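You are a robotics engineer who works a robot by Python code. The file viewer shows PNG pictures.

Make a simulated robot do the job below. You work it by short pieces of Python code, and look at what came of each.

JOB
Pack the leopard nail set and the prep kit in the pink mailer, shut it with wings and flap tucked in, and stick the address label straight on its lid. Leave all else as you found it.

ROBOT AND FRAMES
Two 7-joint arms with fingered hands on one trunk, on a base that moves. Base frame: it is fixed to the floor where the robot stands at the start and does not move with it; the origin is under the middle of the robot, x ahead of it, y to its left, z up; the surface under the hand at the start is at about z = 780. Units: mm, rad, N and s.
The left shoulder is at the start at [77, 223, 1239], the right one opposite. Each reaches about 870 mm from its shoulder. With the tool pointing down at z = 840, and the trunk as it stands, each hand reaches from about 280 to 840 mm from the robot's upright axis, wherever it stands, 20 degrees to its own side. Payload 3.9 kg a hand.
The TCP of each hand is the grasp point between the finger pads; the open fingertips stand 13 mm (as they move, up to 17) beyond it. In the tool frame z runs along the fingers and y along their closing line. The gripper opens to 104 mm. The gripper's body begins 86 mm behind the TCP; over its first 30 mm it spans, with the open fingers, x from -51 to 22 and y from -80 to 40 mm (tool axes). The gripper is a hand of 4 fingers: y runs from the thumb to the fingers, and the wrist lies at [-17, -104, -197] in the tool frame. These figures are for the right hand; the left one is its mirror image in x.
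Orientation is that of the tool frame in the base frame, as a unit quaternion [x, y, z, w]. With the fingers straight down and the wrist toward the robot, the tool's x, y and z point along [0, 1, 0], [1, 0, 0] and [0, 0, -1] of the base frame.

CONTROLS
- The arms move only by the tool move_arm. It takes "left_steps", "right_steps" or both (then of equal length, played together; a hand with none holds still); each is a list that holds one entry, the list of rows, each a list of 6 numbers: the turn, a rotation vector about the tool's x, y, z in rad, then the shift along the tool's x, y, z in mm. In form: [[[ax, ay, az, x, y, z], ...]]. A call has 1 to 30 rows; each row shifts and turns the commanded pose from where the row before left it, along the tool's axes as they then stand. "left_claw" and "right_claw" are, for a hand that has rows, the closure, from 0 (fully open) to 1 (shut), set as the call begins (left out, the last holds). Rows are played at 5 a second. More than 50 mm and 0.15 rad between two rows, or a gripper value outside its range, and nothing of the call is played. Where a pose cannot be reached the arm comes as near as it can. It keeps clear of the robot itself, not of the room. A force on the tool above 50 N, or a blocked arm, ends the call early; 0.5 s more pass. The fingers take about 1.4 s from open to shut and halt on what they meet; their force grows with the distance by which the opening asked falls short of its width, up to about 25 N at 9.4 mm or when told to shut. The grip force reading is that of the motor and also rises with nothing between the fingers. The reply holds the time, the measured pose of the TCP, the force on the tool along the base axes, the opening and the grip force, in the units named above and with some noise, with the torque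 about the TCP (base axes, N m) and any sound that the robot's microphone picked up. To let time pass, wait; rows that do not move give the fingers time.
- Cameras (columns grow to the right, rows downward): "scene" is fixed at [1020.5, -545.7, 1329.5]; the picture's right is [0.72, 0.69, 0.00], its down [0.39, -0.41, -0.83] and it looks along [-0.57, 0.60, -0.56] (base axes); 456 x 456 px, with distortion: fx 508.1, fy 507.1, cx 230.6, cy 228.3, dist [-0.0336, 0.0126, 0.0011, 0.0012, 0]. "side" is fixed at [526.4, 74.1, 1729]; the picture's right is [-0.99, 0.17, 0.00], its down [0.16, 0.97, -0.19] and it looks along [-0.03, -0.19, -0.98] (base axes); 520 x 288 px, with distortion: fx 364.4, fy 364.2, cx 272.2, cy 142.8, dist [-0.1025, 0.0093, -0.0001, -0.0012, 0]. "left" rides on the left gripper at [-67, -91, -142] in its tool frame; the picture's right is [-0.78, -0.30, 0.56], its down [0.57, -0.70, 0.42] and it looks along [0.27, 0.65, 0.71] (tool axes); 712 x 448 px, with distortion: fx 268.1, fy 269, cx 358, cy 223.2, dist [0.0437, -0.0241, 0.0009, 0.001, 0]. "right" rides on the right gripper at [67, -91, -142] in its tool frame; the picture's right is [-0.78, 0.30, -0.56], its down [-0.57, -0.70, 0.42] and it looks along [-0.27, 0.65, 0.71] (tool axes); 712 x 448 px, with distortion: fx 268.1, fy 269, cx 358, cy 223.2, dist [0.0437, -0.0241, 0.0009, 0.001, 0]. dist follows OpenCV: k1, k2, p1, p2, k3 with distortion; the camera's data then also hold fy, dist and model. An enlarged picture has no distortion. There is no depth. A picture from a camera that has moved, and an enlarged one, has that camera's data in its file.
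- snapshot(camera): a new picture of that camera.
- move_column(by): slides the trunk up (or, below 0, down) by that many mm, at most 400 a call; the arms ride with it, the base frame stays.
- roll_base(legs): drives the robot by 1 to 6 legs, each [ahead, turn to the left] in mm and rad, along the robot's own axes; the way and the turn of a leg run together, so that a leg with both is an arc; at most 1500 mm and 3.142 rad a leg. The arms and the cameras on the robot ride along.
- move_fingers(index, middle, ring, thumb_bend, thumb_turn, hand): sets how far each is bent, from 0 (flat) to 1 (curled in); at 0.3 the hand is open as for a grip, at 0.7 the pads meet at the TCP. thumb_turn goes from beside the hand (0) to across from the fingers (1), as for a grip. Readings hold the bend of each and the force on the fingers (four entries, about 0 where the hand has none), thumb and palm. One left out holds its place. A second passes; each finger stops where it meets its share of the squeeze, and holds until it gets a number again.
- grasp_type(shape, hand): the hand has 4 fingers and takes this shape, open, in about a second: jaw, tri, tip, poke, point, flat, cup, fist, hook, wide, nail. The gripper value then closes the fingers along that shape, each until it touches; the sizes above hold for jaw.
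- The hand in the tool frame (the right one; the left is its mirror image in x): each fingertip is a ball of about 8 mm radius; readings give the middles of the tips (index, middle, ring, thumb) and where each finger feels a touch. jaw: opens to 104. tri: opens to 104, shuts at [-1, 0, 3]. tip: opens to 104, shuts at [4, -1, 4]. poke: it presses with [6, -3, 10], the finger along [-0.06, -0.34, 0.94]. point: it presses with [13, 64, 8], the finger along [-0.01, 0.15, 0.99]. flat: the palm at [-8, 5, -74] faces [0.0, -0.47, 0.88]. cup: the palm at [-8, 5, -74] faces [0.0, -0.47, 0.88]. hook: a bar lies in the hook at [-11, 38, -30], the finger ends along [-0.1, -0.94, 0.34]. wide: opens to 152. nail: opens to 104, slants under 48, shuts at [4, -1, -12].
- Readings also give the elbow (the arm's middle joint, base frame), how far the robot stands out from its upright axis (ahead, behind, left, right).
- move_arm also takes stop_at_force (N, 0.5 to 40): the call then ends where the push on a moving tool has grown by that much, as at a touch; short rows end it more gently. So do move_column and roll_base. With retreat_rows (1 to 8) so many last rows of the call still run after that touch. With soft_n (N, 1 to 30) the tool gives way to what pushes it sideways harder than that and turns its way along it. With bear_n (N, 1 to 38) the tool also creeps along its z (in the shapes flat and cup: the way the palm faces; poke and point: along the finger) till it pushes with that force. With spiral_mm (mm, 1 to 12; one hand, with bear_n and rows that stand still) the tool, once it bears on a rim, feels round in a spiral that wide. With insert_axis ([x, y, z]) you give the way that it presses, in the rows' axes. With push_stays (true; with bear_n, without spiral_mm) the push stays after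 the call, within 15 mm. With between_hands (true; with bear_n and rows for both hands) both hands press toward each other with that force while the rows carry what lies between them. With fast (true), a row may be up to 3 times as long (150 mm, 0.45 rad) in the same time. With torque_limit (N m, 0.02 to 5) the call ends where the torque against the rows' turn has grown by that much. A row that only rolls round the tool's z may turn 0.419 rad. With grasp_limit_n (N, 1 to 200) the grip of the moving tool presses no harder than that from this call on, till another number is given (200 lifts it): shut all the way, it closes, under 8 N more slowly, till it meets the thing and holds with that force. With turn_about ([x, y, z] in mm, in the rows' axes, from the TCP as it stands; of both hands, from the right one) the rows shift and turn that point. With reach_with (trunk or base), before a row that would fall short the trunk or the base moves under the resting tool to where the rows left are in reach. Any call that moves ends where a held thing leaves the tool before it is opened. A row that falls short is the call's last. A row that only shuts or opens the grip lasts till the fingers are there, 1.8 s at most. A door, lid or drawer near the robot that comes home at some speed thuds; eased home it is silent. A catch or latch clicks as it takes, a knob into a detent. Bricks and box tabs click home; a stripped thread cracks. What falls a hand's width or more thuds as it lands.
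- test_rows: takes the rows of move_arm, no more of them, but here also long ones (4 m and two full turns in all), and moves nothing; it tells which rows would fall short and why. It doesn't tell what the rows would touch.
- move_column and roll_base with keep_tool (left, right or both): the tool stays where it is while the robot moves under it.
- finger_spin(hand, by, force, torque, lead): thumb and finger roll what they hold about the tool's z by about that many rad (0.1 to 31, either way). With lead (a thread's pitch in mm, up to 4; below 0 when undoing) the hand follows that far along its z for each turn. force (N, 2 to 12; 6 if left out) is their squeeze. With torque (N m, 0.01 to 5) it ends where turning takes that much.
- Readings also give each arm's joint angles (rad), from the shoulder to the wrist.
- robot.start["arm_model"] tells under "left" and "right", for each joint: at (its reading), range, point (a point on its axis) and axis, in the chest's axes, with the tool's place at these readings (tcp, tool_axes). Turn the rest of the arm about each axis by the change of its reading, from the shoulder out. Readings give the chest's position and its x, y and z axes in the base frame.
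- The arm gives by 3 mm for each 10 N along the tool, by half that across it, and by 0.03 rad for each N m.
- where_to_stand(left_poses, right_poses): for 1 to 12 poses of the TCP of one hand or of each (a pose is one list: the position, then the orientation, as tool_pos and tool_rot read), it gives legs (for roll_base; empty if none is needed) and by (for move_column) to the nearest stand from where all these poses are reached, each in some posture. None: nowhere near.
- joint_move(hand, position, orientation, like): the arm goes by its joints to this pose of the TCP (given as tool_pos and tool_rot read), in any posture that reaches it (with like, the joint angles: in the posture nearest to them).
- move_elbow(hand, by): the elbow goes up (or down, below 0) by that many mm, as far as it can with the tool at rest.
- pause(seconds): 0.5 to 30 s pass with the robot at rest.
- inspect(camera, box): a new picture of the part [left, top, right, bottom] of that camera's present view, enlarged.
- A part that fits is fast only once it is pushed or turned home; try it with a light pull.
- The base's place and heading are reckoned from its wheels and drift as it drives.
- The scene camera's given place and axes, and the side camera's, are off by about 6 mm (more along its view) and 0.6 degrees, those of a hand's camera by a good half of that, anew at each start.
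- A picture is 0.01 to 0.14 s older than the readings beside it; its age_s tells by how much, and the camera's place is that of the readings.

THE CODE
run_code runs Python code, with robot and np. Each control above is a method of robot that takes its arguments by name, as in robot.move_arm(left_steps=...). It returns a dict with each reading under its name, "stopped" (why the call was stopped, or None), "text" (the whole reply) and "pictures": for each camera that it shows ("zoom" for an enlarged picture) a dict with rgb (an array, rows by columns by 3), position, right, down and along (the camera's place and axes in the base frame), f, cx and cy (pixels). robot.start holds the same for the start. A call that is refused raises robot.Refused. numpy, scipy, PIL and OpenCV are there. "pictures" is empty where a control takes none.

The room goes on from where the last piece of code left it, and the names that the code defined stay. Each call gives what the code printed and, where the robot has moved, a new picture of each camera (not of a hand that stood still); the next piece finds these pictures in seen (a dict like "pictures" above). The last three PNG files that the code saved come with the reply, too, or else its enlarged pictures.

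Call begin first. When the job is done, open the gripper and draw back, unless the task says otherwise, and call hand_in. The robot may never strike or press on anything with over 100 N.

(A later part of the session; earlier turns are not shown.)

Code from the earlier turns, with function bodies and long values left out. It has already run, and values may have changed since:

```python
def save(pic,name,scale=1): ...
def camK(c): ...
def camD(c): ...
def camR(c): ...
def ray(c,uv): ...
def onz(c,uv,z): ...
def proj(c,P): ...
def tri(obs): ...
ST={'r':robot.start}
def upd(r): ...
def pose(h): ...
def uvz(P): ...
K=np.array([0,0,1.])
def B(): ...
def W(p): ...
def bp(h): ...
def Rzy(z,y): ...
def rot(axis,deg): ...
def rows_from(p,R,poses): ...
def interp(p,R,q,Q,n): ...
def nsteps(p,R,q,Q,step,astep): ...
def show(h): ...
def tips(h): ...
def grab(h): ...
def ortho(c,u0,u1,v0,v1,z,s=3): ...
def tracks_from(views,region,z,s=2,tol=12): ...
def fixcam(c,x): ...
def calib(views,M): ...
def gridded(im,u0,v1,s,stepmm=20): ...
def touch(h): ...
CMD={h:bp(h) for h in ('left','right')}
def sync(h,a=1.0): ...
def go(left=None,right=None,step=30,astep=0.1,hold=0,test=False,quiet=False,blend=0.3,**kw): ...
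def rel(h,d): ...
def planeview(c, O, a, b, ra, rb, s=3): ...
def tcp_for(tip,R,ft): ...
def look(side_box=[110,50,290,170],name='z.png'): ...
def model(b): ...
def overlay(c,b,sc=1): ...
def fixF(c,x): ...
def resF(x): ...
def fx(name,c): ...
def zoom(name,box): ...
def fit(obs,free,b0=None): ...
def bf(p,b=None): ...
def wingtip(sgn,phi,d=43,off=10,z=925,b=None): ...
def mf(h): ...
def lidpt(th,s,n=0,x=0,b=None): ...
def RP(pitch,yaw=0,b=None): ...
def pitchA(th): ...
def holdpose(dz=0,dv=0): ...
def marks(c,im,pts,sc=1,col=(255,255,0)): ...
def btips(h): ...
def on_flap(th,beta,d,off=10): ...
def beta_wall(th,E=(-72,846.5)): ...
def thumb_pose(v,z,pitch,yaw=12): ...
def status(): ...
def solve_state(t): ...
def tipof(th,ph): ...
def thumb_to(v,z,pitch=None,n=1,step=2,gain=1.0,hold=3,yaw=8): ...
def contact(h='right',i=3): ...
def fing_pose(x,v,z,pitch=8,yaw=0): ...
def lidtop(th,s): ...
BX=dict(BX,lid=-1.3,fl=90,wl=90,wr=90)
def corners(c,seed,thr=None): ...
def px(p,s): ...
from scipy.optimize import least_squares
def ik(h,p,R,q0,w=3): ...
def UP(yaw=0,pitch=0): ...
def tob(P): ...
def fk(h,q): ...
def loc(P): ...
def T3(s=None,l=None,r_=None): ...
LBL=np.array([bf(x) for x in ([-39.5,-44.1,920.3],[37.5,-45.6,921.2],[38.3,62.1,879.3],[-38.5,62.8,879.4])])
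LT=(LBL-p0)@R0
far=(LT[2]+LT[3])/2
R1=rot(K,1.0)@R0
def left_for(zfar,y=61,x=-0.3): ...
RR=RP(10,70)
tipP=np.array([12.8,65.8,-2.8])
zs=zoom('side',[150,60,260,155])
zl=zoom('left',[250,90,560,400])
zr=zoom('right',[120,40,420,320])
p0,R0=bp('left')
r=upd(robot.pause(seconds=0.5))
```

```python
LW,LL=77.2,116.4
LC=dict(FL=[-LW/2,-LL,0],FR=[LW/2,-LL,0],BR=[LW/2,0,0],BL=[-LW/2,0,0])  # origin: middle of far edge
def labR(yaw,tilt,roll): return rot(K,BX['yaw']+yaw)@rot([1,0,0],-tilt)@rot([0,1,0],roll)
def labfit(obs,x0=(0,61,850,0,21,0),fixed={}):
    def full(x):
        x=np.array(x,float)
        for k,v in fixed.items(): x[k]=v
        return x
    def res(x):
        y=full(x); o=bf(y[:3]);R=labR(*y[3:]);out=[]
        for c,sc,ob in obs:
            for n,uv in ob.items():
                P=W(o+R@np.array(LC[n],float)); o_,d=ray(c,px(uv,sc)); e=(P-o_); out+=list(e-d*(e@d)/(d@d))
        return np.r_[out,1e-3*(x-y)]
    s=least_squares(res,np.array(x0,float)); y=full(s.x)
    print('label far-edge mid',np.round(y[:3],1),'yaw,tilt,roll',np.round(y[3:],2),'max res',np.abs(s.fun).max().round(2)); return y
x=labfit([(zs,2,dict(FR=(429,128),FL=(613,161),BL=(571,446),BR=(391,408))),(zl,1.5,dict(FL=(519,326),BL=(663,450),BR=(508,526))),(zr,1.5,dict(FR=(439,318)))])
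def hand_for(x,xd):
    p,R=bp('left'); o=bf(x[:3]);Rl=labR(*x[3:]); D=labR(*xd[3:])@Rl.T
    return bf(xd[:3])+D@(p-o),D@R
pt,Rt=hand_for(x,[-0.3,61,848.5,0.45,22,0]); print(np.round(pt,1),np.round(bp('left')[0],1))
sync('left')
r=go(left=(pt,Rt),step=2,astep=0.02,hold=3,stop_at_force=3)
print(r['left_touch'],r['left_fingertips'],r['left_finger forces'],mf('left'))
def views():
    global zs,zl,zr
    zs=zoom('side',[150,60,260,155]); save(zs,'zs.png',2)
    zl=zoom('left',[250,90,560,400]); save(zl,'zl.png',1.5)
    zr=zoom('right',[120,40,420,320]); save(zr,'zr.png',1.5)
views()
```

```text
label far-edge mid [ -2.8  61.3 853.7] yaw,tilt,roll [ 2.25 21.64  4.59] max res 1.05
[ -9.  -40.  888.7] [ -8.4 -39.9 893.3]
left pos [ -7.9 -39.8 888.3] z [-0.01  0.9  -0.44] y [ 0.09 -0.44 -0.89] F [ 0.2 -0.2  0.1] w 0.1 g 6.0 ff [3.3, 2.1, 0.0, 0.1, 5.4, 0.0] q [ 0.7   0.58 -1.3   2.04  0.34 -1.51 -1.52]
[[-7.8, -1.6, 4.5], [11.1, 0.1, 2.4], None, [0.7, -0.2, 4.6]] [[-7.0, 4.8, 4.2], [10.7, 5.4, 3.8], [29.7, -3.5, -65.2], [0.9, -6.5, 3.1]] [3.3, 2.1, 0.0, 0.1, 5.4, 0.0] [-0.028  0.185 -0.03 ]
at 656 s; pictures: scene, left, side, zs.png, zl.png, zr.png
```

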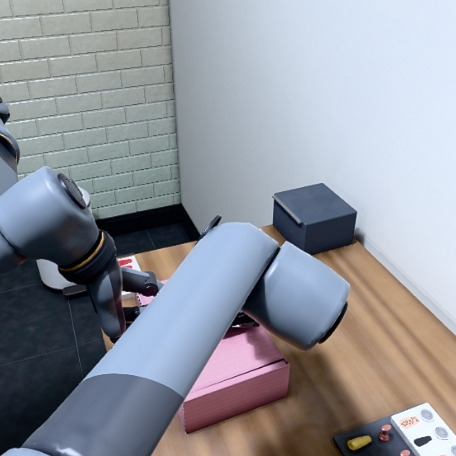

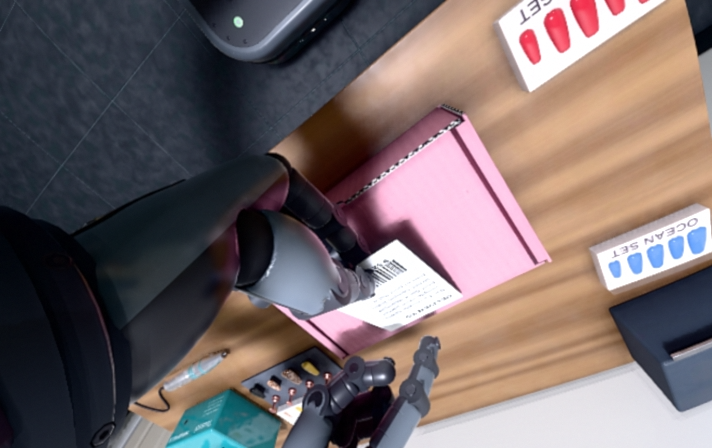

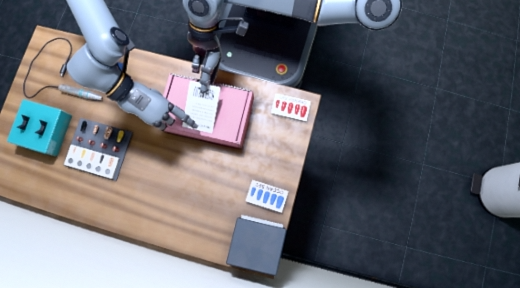

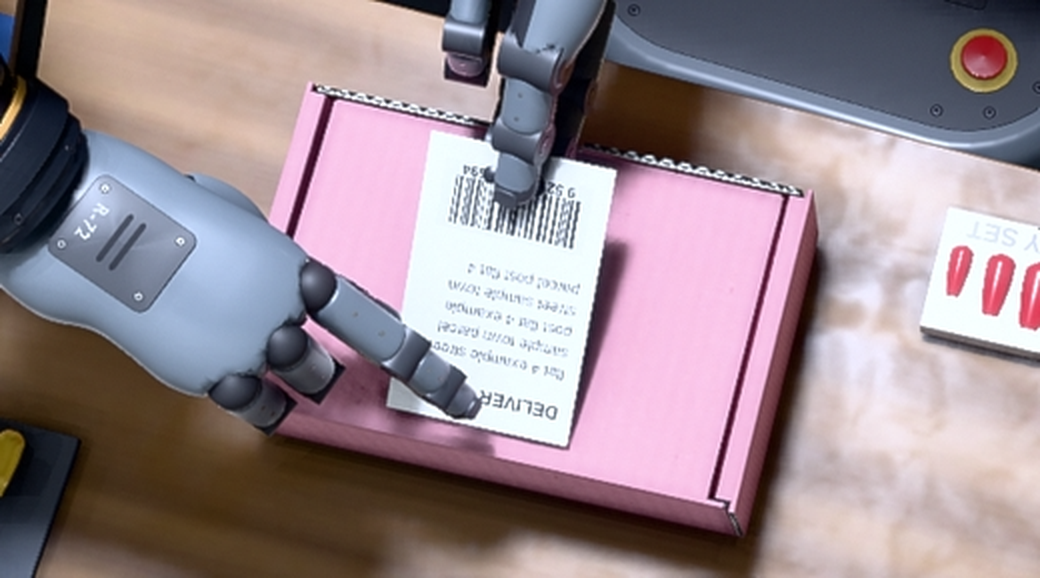

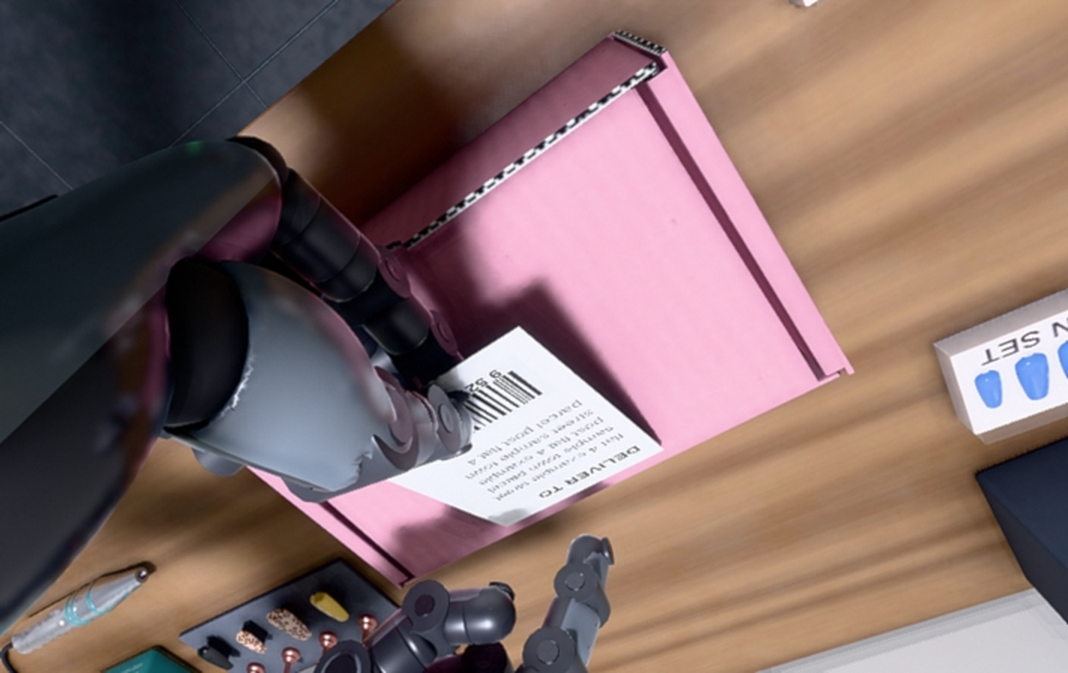

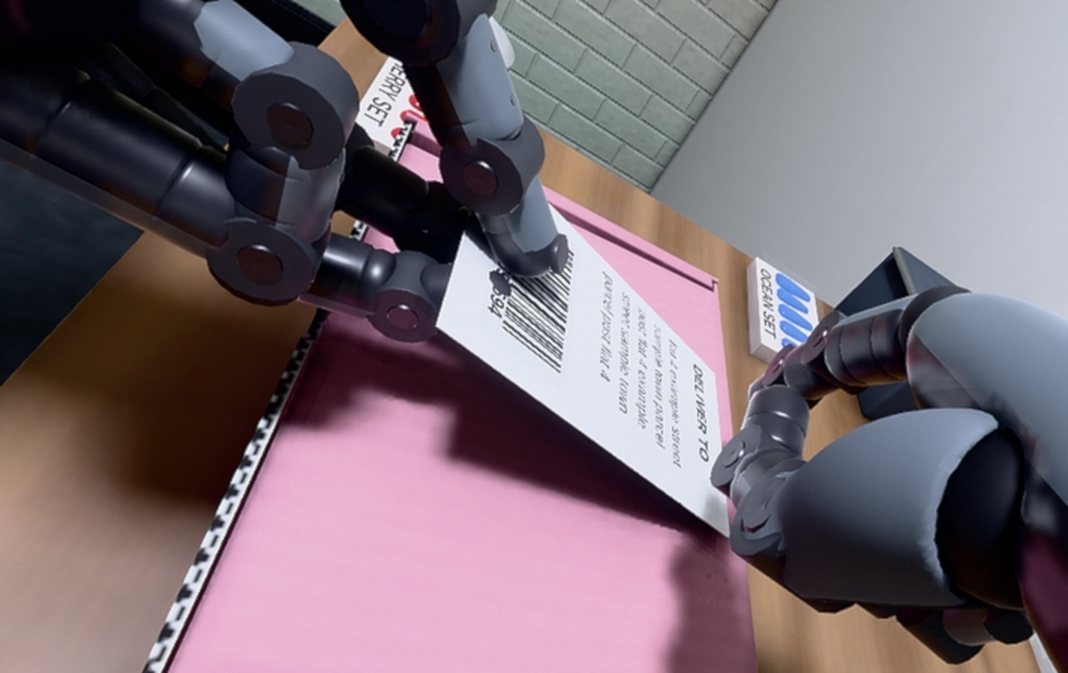

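```python
x=labfit([(zs,2,dict(FR=(431,130),FL=(617,168),BL=(567,448),BR=(387,406))),(zl,1.5,dict(FL=(519,326),BL=(662,450),BR=(507,526))),(zr,1.5,dict(FR=(435,328)))])
for n,a in dict(tFL=((812,193),(668,51),None),tBL=((738,511),(854,373),None)).items():
    P,e=T3(*a); print(n,np.round(P,1),e)
for n,uv in dict(hR=(241,396),hL=(712,498),fR=(337,98),fL=(783,197)).items(): print(n,np.round(loc(onz(zs,px(uv,2),845 if n[0]=='h' else 842)),1))
print(np.round(btips('left'),1),np.round(btips('right'),1))
```

```text
label far-edge mid [  0.6  60.5 847. ] yaw,tilt,roll [ 0.26 22.52 -0.53] max res 0.8
tFL [-110.2  -71.5  842.6] [0.5, 0.5]
tBL [-112.    69.8  843. ] [0.5, 0.5]
hR [100.5  69.8 845. ]
hL [-100.9   67.1  845. ]
fR [ 98.8 -66.3 842. ]
fL [-98.1 -66.9 842. ]
[[ -5.2 -37.2 881.6]
 [ 12.5 -37.6 882.6]
 [ 29.2 -95.4 922.4]
 [  1.8 -33.1 892.8]] [[  4.3  54.3 884.2]
 [ 85.4  49.9 926.6]
 [ 94.5  65.7 930.8]
 [ 35.9  36.5 904.2]]
at 656 s; pictures: none, as the robot has not moved
```

```python
sync('left'); p,R=CMD['left']
r=go(left=(p+np.array([-0.7,-0.7,-3.2]),R),step=1.2,hold=3,stop_at_force=3)
print(r['left_touch'],r['left_finger forces'],mf('left'),np.round(btips('left'),1))
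sync('right')
tipP=np.array(ST['r']['right_fingertips'][0])
r=go(right=(tcp_for(bf([0,55.5,866]),RR,tipP),RR),step=4,hold=2,stop_at_force=3)
print(np.round(btips('right')[0],1))
sync('right'); d=bf([0,55.5,861])-tips('right')[0]
r=go(right=(CMD['right'][0]+d,RR),step=2,hold=2,stop_at_force=3,blend=0)
print(np.round(btips('right')[0],1),r['right_finger forces'])
for i in range(9):
    r=go(right=(CMD['right'][0]+[0,0,-1.0],RR),step=2,hold=2,quiet=True,blend=0)
    print(np.round(btips('right')[0],1),r['right_finger forces'],r.get('right_touch'),mf('right'))
    if max(r['right_finger forces'])>0.7: break
views()
```

```text
left pos [ -8.6 -41.4 885.8] z [-0.01  0.9  -0.44] y [ 0.09 -0.44 -0.89] F [0.3 0.3 0.7] w 0.1 g 5.9 ff [3.2, 2.4, 0.1, 0.1, 5.4, 0.0] q [ 0.7   0.59 -1.31  2.04  0.33 -1.5  -1.52]
[[-6.7, -1.1, 3.7], [11.3, 0.1, 2.9], None, [0.0, -0.3, 4.0]] [3.2, 2.4, 0.1, 0.1, 5.4, 0.0] [-0.133  0.028 -0.2  ] [[ -5.9 -38.8 879.1]
 [ 11.8 -39.2 880.1]
 [ 28.5 -97.  919.9]
 [  1.1 -34.7 890.3]]
right pos [ 48.8  46.8 852.8] z [-0.17  0.05 -0.98] y [-0.94  0.31  0.17] F [ 0.1 -0.9  0.3] w 0.3 g 0.1 ff [0.1, 0.0, 0.0, 0.0, 0.0, 0.1] q [ 0.72  0.72 -0.91  1.57  1.47 -0.8  -0.66]
[ -0.5  55.  864.2]
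right pos [ 48.2  49.1 850.5] z [-0.16  0.05 -0.99] y [-0.94  0.31  0.17] F [ 0.4 -0.8  0. ] w 0.3 g 0.1 ff [0.0, 0.0, 0.0, 0.0, 0.1, 0.0] q [ 0.72  0.71 -0.91  1.55  1.47 -0.8  -0.66]
[ -1.1  57.4 861.5] [0.0, 0.0, 0.0, 0.0, 0.1, 0.0]
[ -1.2  57.3 859.7] [0.0, 0.0, 0.0, 0.0, 0.0, 0.0] None [-0.162 -0.566  0.5  ]
[ -1.2  57.3 859.8] [0.0, 0.1, 0.1, 0.0, 0.0, 0.0] None [-0.073 -0.033  0.16 ]
[ -1.2  56.9 858.2] [0.1, 0.0, 0.0, 0.1, 0.0, 0.0] None [ 0.194 -0.187  0.13 ]
[ -0.2  54.1 856.5] [0.1, 0.0, 0.1, 0.1, 0.0, 0.0] None [0.16  0.083 0.36 ]
[ -1.4  55.1 854.4] [0.3, 0.0, 0.0, 0.0, 0.0, 0.0] None [ 0.034 -0.368  0.03 ]
[ -2.4  55.  853.9] [0.6, 0.0, 0.0, 0.1, 0.0, 0.0] [[15.1, 61.4, 6.3], None, None, None] [-0.01   0.511  0.6  ]
[  0.5  55.6 854. ] [0.2, 0.1, 0.1, 0.0, 0.0, 0.1] [[15.0, 61.4, 4.7], None, None, None] [0.199 0.265 0.77 ]
[  0.1  54.9 852.4] [1.0, 0.1, 0.0, 0.0, 0.0, 0.0] [[14.8, 60.8, 6.4], None, None, None] [ 0.083 -0.039  0.65 ]
at 666 s; pictures: scene, right, side, zs.png, zl.png, zr.png
```

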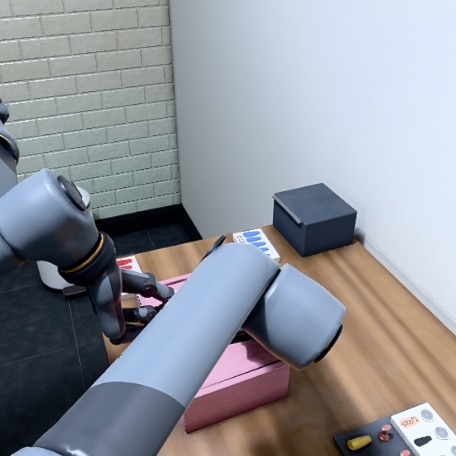

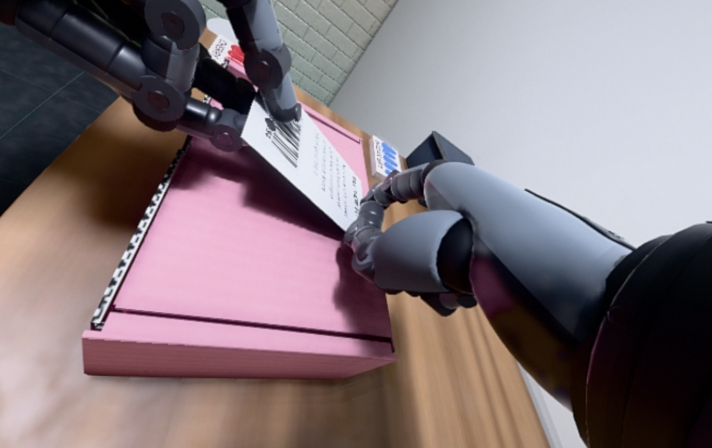

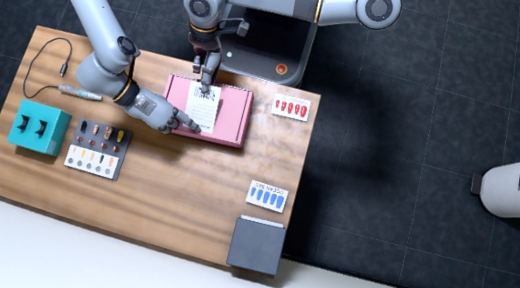

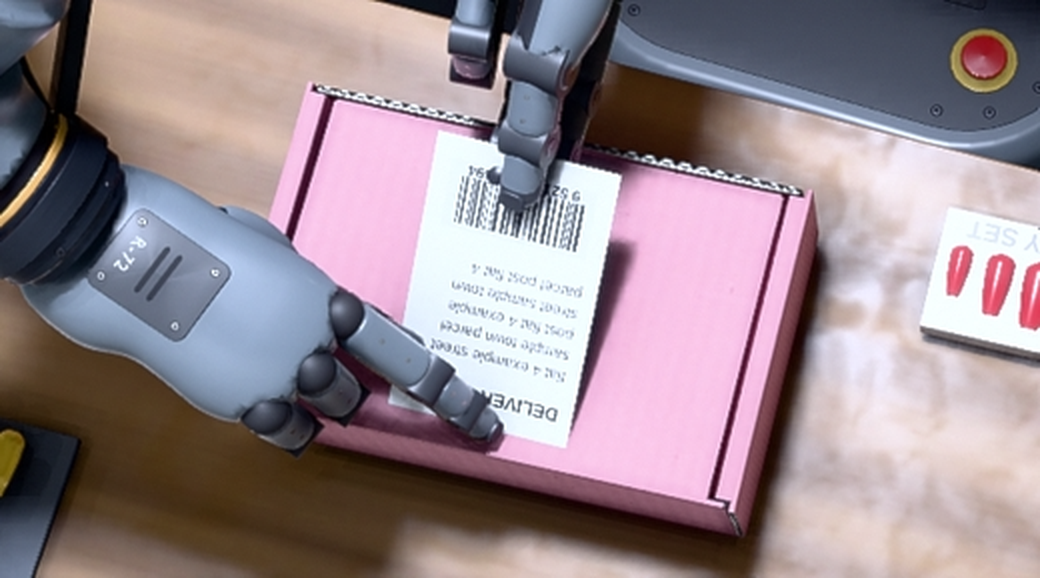

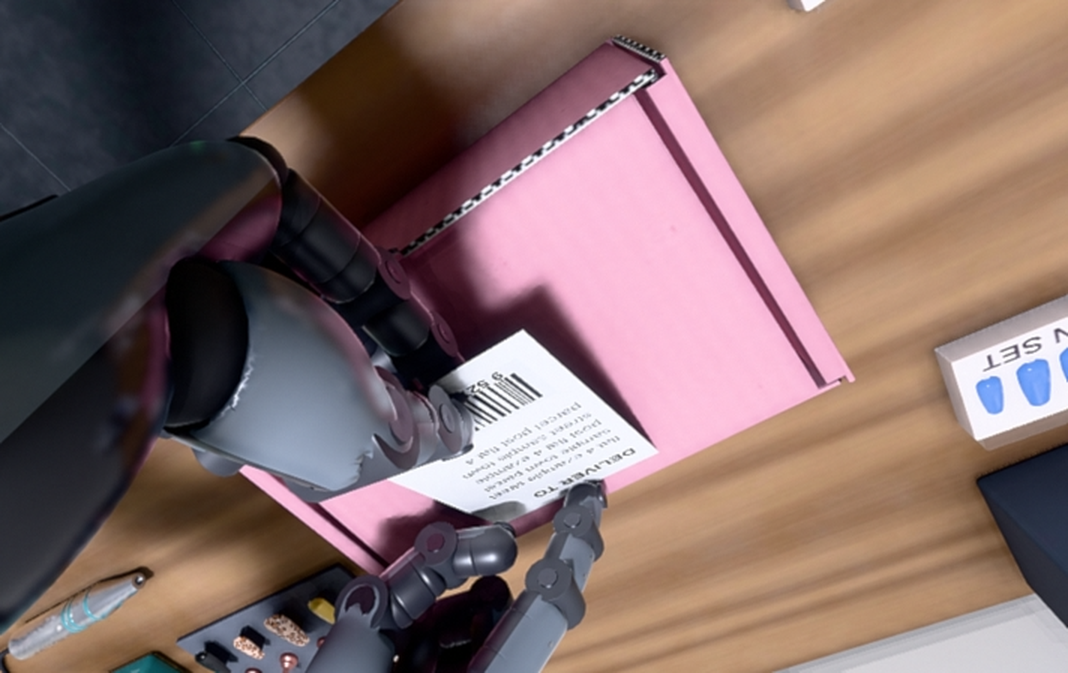

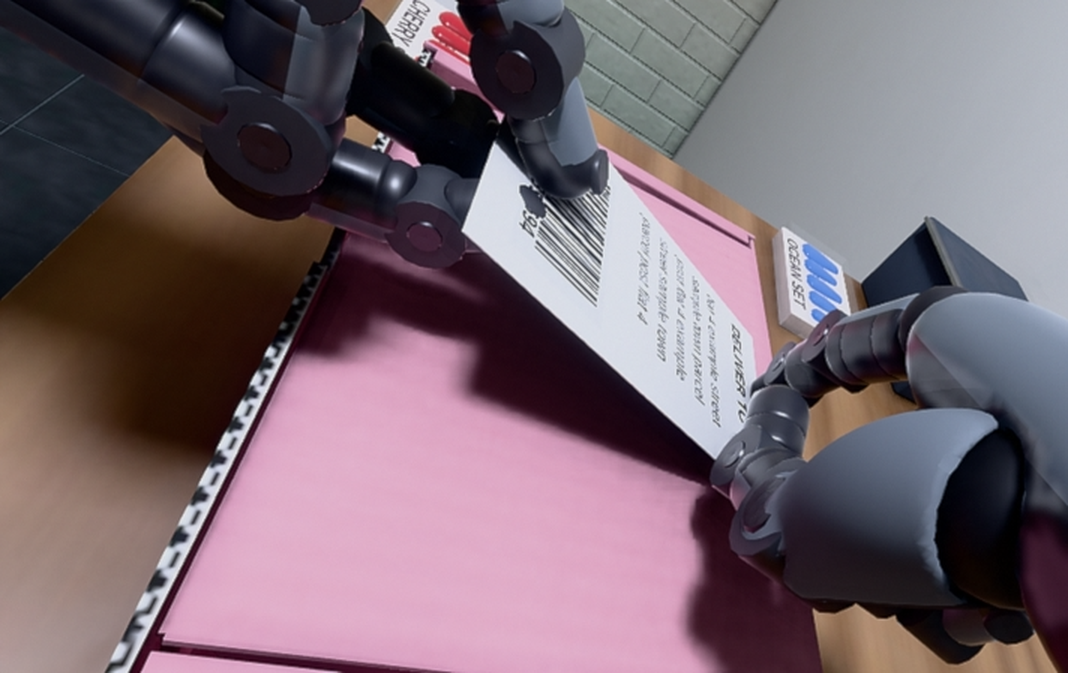

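```python
x=labfit([(zs,2,dict(FR=(439,131),FL=(622,173),BL=(566,447),BR=(388,403))),(zl,1.5,dict(FL=(523,330),BL=(658,452))),(zr,1.5,dict(FR=(461,232)))])
p,R=bp('right'); tp=p+R@np.array(ST['r']['right_touch'][0]); print('touch',np.round(loc(W(tp)),1))
print(ST['r']['left_fingertips'],ST['r']['left_bend'])
```

```text
label far-edge mid [  1.3  59.7 844.7] yaw,tilt,roll [-1.35 23.06 -0.24] max res 1.11
touch [  0.1  53.3 845.9]
[[-7.0, 4.8, 4.2], [11.0, 6.4, 3.7], [29.7, -3.5, -65.2], [0.2, -8.9, 2.9]] [0.7, 0.7, 1.0, 0.7, 1.0]
at 666 s; pictures: none, as the robot has not moved
```

```python
sync('left'); p,R=CMD['left']; D=rot(K,1.8)
r=go(left=(tp+D@(p-tp),D@R),step=1.0,astep=0.01,hold=3)
zdown=[float(a) for a in bp('right')[1].T@np.array([0,0,-1.])]
try:
    r=go(right=(None,None),hold=6,bear_n=2.5,push_stays=True,insert_axis=zdown)
except robot.Refused as e:
    print('refused',e); r=go(right=(None,None),hold=6,bear_n=2.5,push_stays=True)
print(r['text'][:300]); print(np.round(btips('right')[0],1),r['right_finger forces'],r.get('right_touch'),mf('right'))
views()
```

```text
left pos [ -5.9 -40.5 885.5] z [-0.04  0.9  -0.44] y [ 0.1  -0.43 -0.89] F [-0.8 -0.9  0.2] w 0.1 g 5.9 ff [2.8, 2.5, 0.1, 0.0, 5.4, 0.0] q [ 0.69  0.55 -1.3   2.02  0.32 -1.54 -1.5 ]
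right pos [ 50.3  48.7 841.3] z [-0.16  0.05 -0.98] y [-0.94  0.31  0.17] F [1.  1.  2.6] w 0.2 g 0.1 ff [2.7, 0.1, 0.0, 0.0, 0.1, 0.0] q [ 0.73  0.71 -0.93  1.53  1.49 -0.78 -0.68]
time_s: 669.6
left_tool_pos: [623.1, -229.1, 885.3]
left_tool_rot: [0.839, -0.124, 0.121, -0.515]
left_force: [-0.5, 0.4, 0.3]
left_mean force: [-0.1, -0.1, 0.14]
left_wrist_torque: [0.0, 0.03, -0.05]
left_grip_width: 0.1
left_grasp_force: 5.7
left_shape: tri
left_bend: [0.7, 0.7, 1.0, 0.7, 1.0]
lef
[  0.3  56.4 852. ] [2.7, 0.1, 0.0, 0.0, 0.1, 0.0] [[15.4, 61.2, 5.5], None, None, None] [0.008 0.617 2.06 ]
at 670 s; pictures: scene, left, side, zs.png, zl.png, zr.png
```

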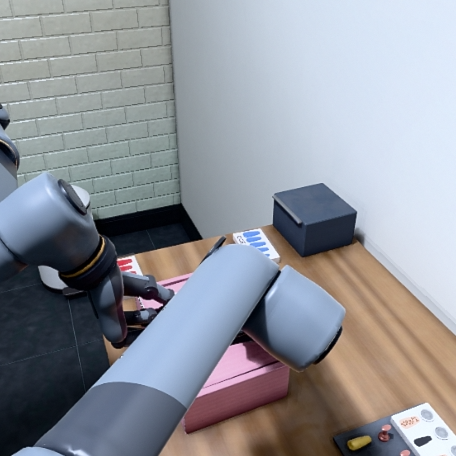

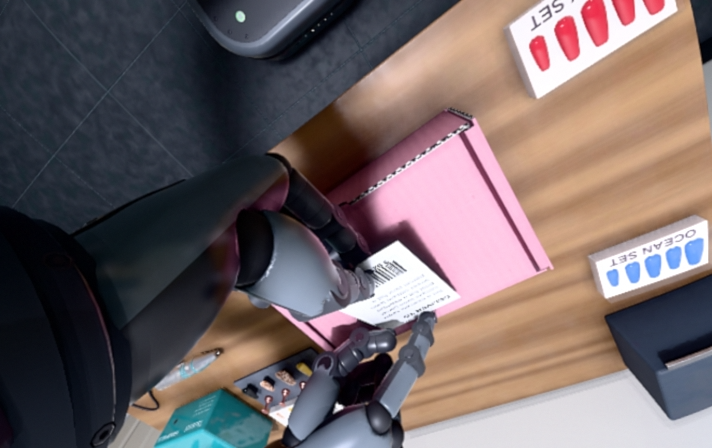

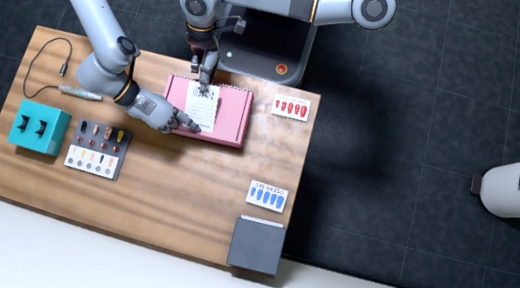

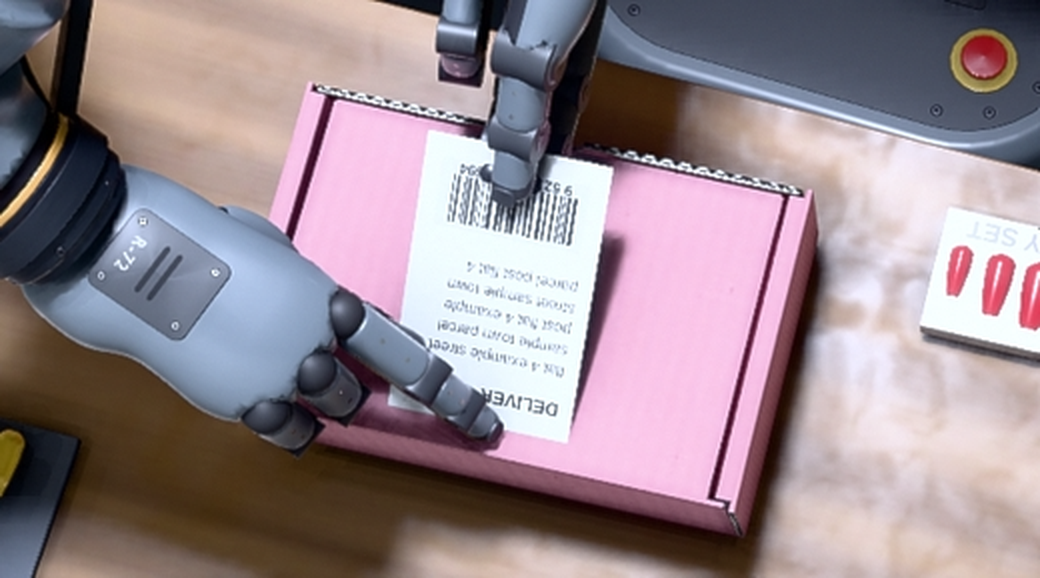

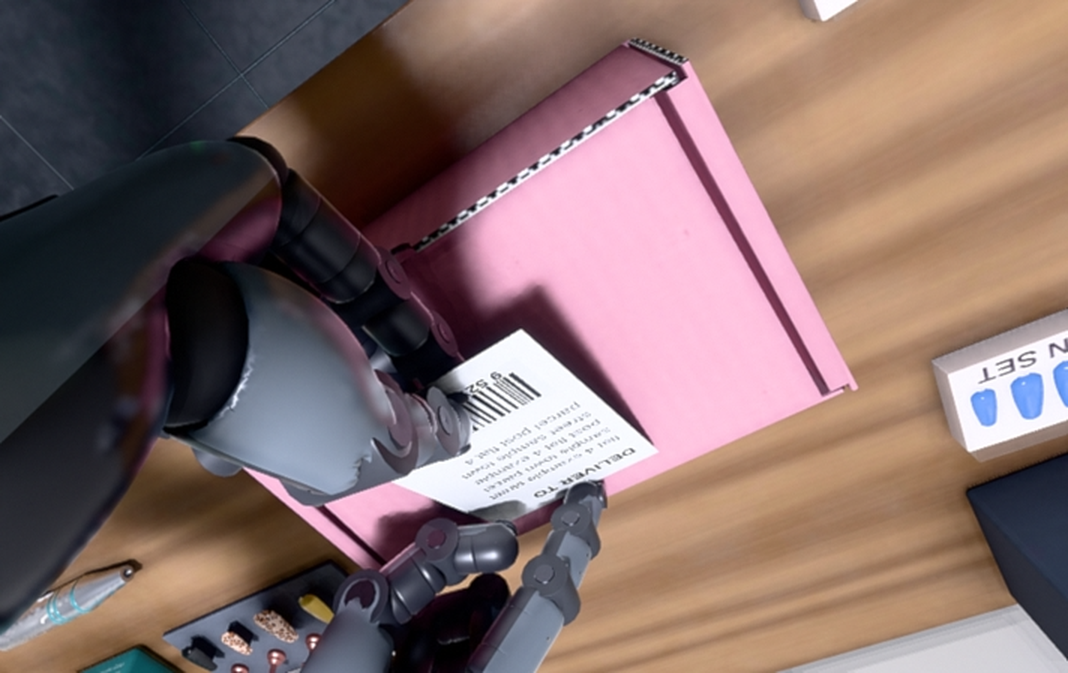

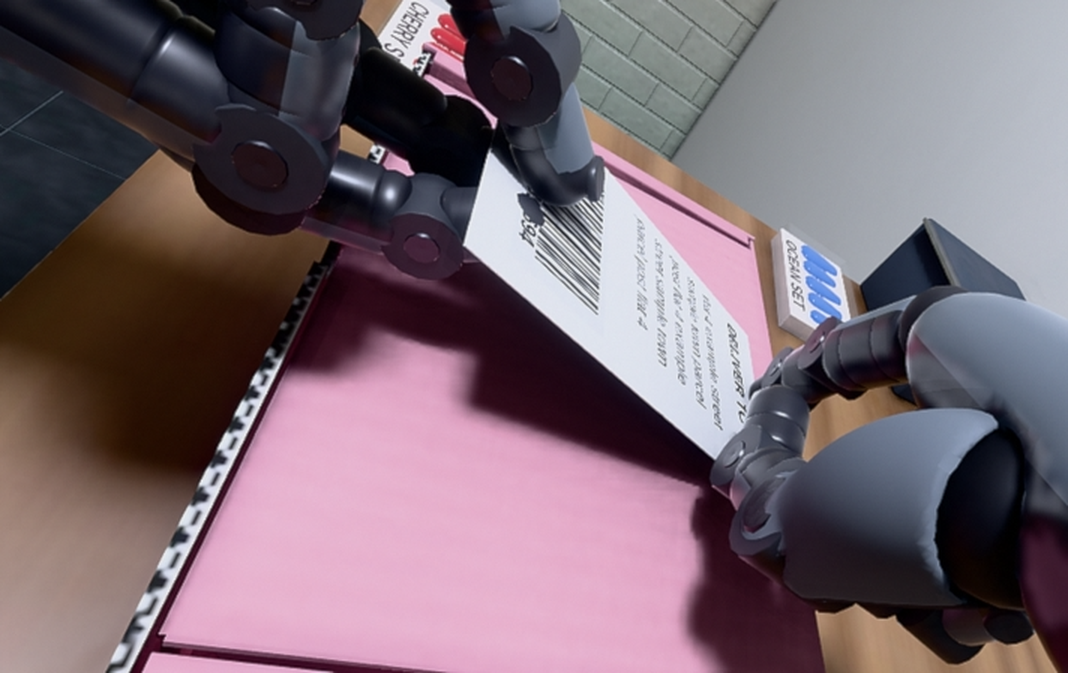

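```python
x=labfit([(zs,2,dict(FR=(427,130),FL=(613,165),BL=(568,444),BR=(388,405))),(zl,1.5,dict(FL=(522,329),BL=(658,452))),(zr,1.5,dict(FR=(464,247)))])
r=upd(robot.move_fingers(hand='left',thumb_bend=0.66))
print(r['left_fingertips'],r['left_finger forces'],r.get('left_touch'),r['left_bend'],r['right_finger forces'])
r=upd(robot.move_fingers(hand='left',thumb_bend=0.55))
print(r['left_fingertips'],r['left_finger forces'],r.get('left_touch'),r['left_bend'],r['right_finger forces'])
views()
```

```text
label far-edge mid [  1.3  59.3 844.5] yaw,tilt,roll [ 1.08 23.08 -0.16] max res 1.03
[[-6.9, 3.5, 3.5], [11.0, 6.4, 3.7], [29.7, -3.5, -65.2], [2.2, -13.5, 3.1]] [0.1, 0.1, 0.1, 0.0, 0.0, 0.0] None [0.71, 0.7, 1.0, 0.66, 1.0] [2.3, 0.0, 0.1, 0.0, 0.1, 0.0]
[[-6.9, 3.5, 3.5], [11.0, 6.4, 3.7], [29.7, -3.5, -65.2], [3.9, -28.0, 3.0]] [0.1, 0.0, 0.0, 0.0, 0.0, 0.1] None [0.71, 0.7, 1.0, 0.6, 1.0] [2.5, 0.0, 0.0, 0.0, 0.0, 0.0]
at 672 s; pictures: scene, left, side, zs.png, zl.png, zr.png
```

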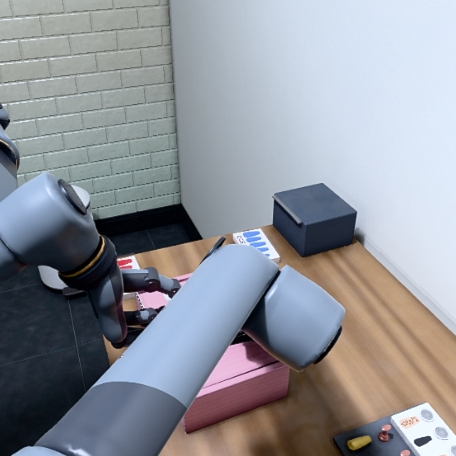

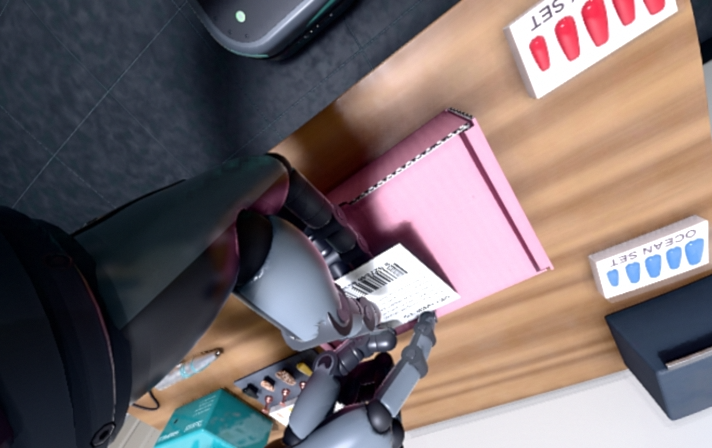

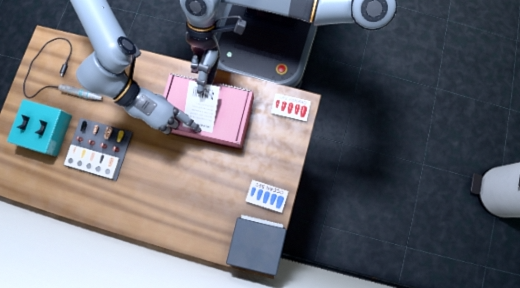

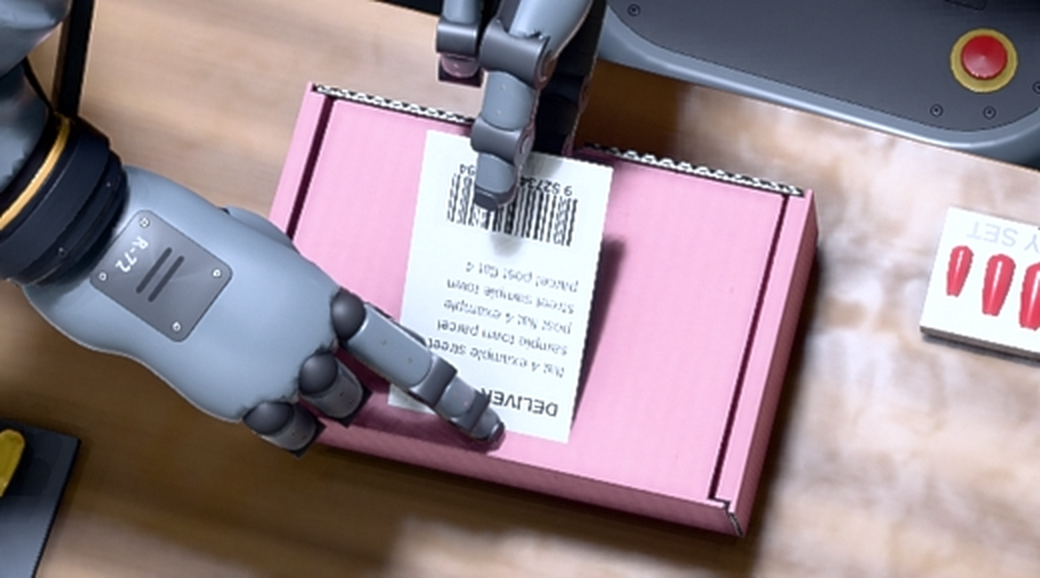

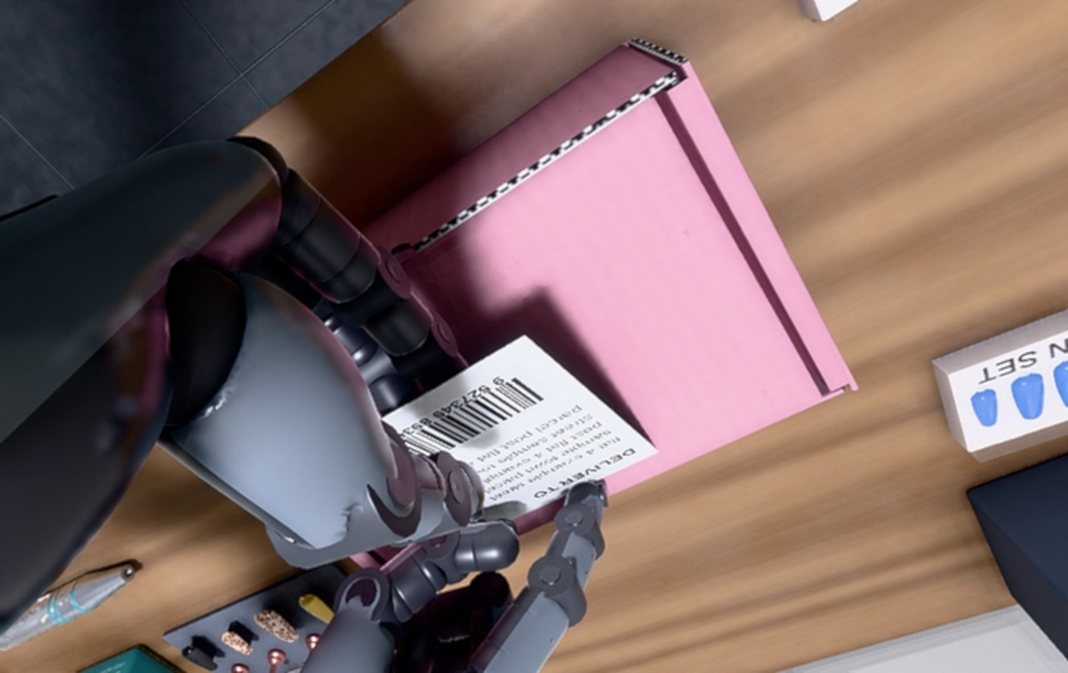

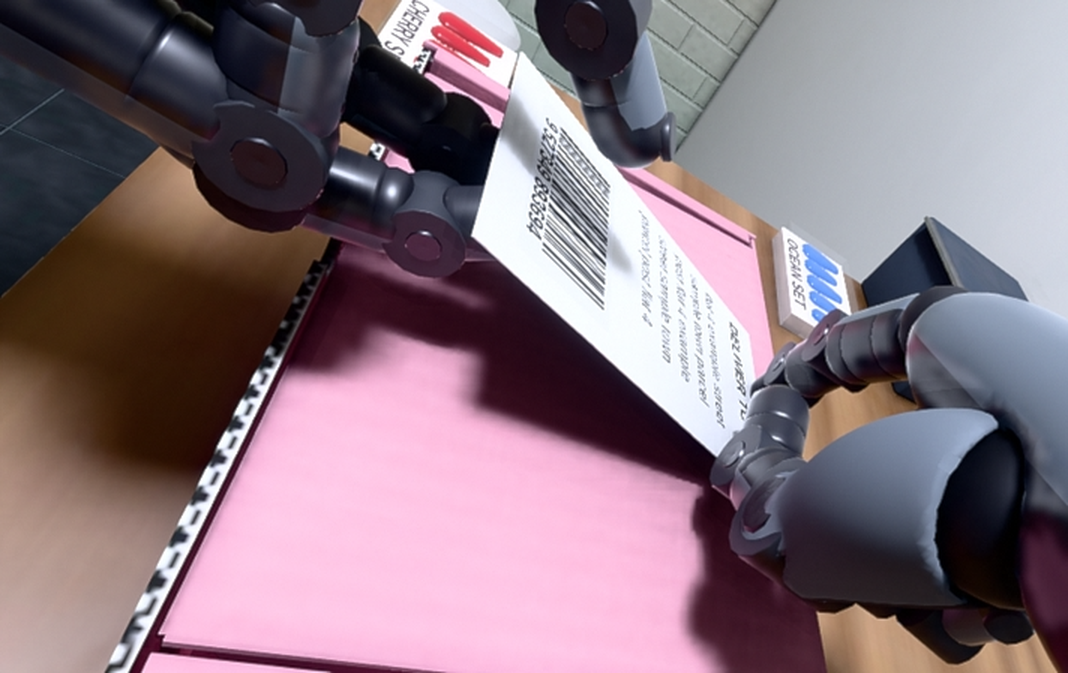

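```python
sync('left'); p,R=CMD['left']; Dz=rot(K,BX['yaw'])
r=go(left=(p+Dz@np.array([0,-12,-5]),R),step=1.0,hold=3)
print(r['stopped'],np.round(btips('left'),1),r['left_finger forces'],r['right_finger forces'],np.round(btips('right')[0],1))
views()
```

```text
left pos [ -7.  -53.6 881.4] z [-0.04  0.9  -0.44] y [ 0.1  -0.43 -0.89] F [ 0.7 -0.4  0.1] w 20.3 g 0.0 ff [0.1, 0.1, 0.1, 0.0, 0.1, 0.0] q [ 0.68  0.56 -1.32  2.04  0.3  -1.54 -1.48]
None [[  -4.8  -51.3  876.2]
 [  13.3  -51.6  874.9]
 [  31.6 -108.3  915.5]
 [   3.   -37.2  905.8]] [0.1, 0.1, 0.1, 0.0, 0.1, 0.0] [3.0, 0.0, 0.0, 0.1, 0.1, 0.1] [ -1.6  55.8 852.8]
at 675 s; pictures: scene, right, left, side, zs.png, zl.png, zr.png
```

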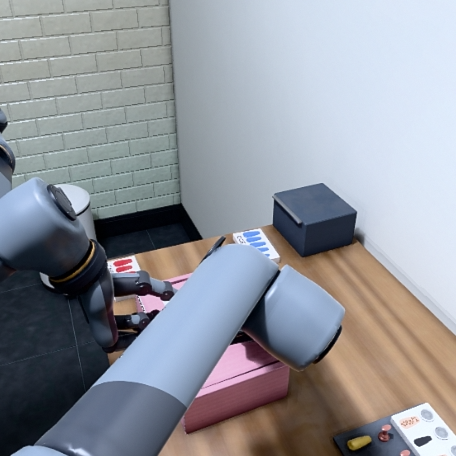

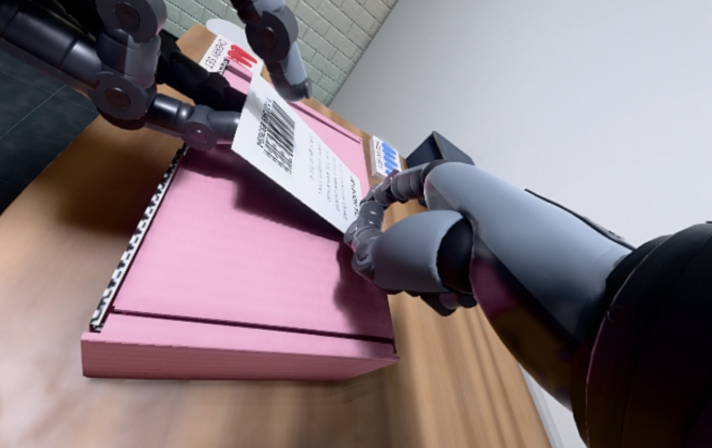

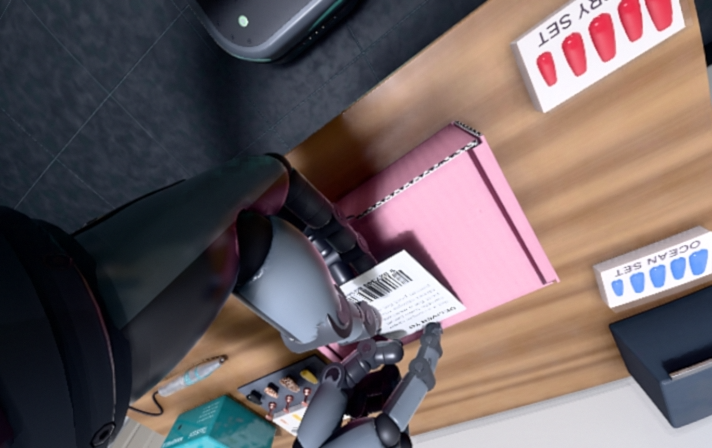

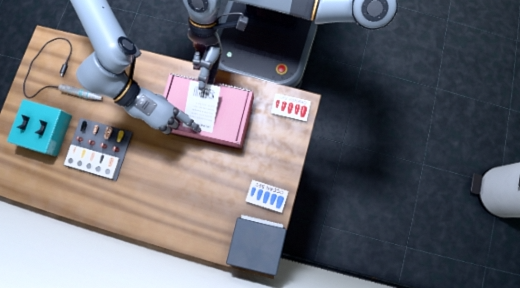

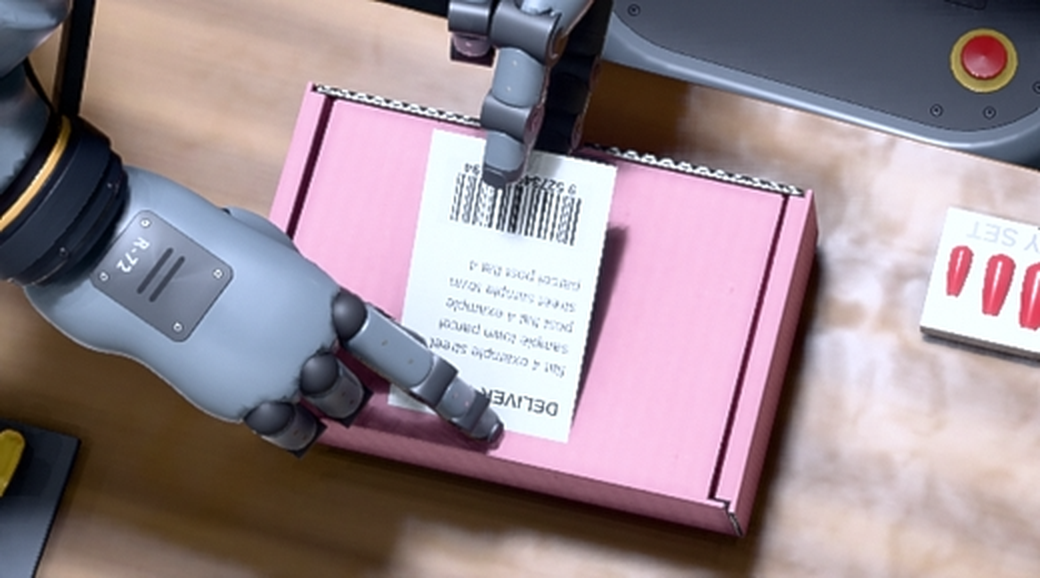

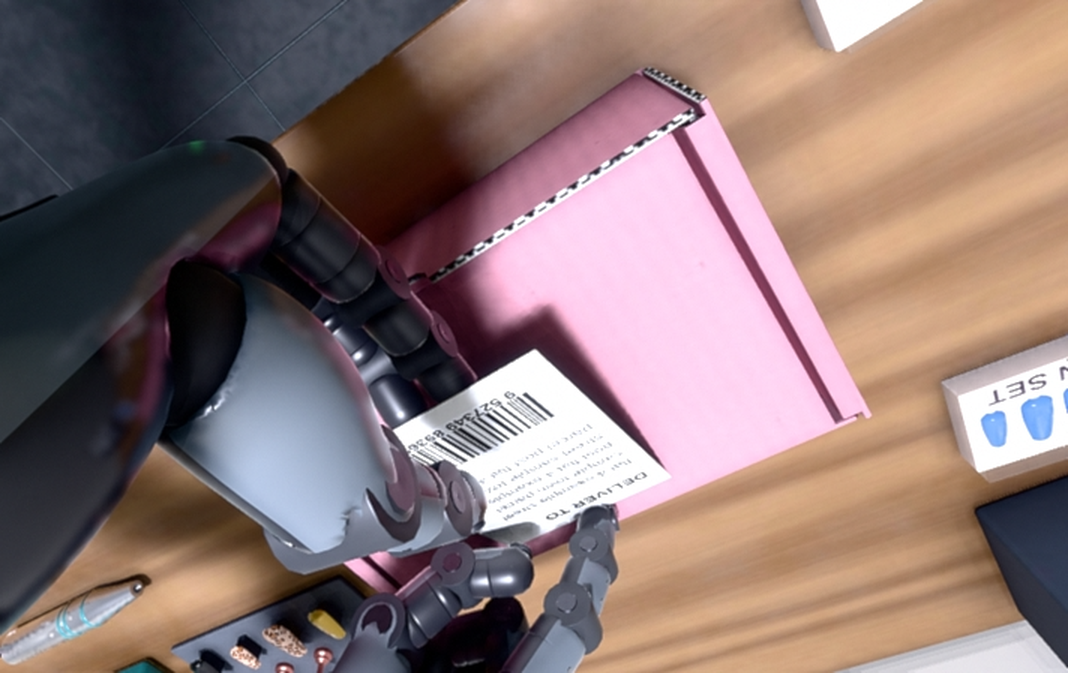

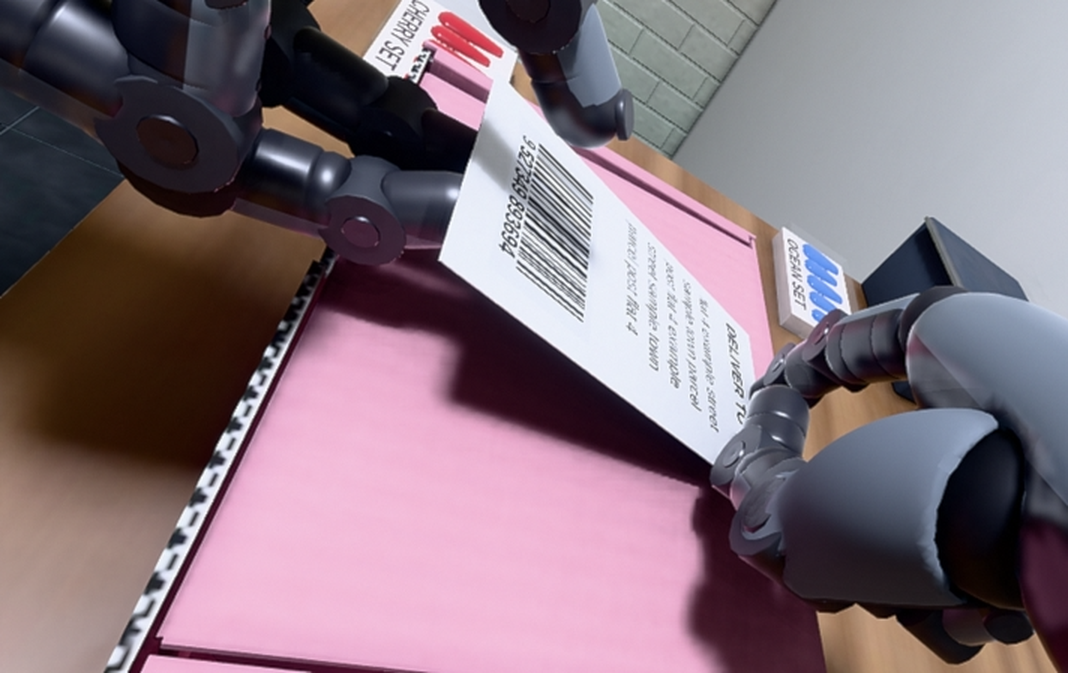

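```python
sync('left'); p,R=CMD['left']
r=go(left=[(p+Dz@np.array([0.5,-6,-4]),R),(p+Dz@np.array([0.5,-22,-4]),R)],step=1.0,hold=3)
print(r['stopped'],np.round(btips('left'),1),r['left_finger forces'],r['right_finger forces'],np.round(btips('right')[0],1))
print([l for l in r['text'].split('\n') if not l.startswith(('left_','right_'))])
views()
```

```text
left pos [ -3.4 -75.2 878. ] z [-0.04  0.9  -0.44] y [ 0.1  -0.43 -0.89] F [-0.2  0.5  0.1] w 20.3 g 0.1 ff [0.0, 0.1, 0.0, 0.0, 0.0, 0.0] q [ 0.65  0.56 -1.35  2.08  0.26 -1.57 -1.45]
None [[  -1.9  -73.1  872.8]
 [  16.2  -73.4  871.5]
 [  34.4 -130.1  912.1]
 [   5.8  -59.   902.4]] [0.0, 0.1, 0.0, 0.0, 0.0, 0.0] [2.6, 0.0, 0.1, 0.1, 0.0, 0.0] [ -1.4  55.4 851.4]
['time_s: 681.0', "left joints allow a turn about the tool's z of: [2.094, -2.094]", 'trunk travel left (down, up): [-695.0, 245.0]', 'robot x, y, heading: [414.2, -688.5, 1.125]', 'stands out: [641.0, 235.0, 389.0, 446.0]', 'chest position: [414.6, -682.9, 1242.3]', 'chest axes: [[0.4346, 0.9006, 0.0002], [-0.9006, 0.4346, 0.0], [-0.0001, -0.0002, 1.0]]']
at 681 s; pictures: scene, left, side, zs.png, zl.png, zr.png
```

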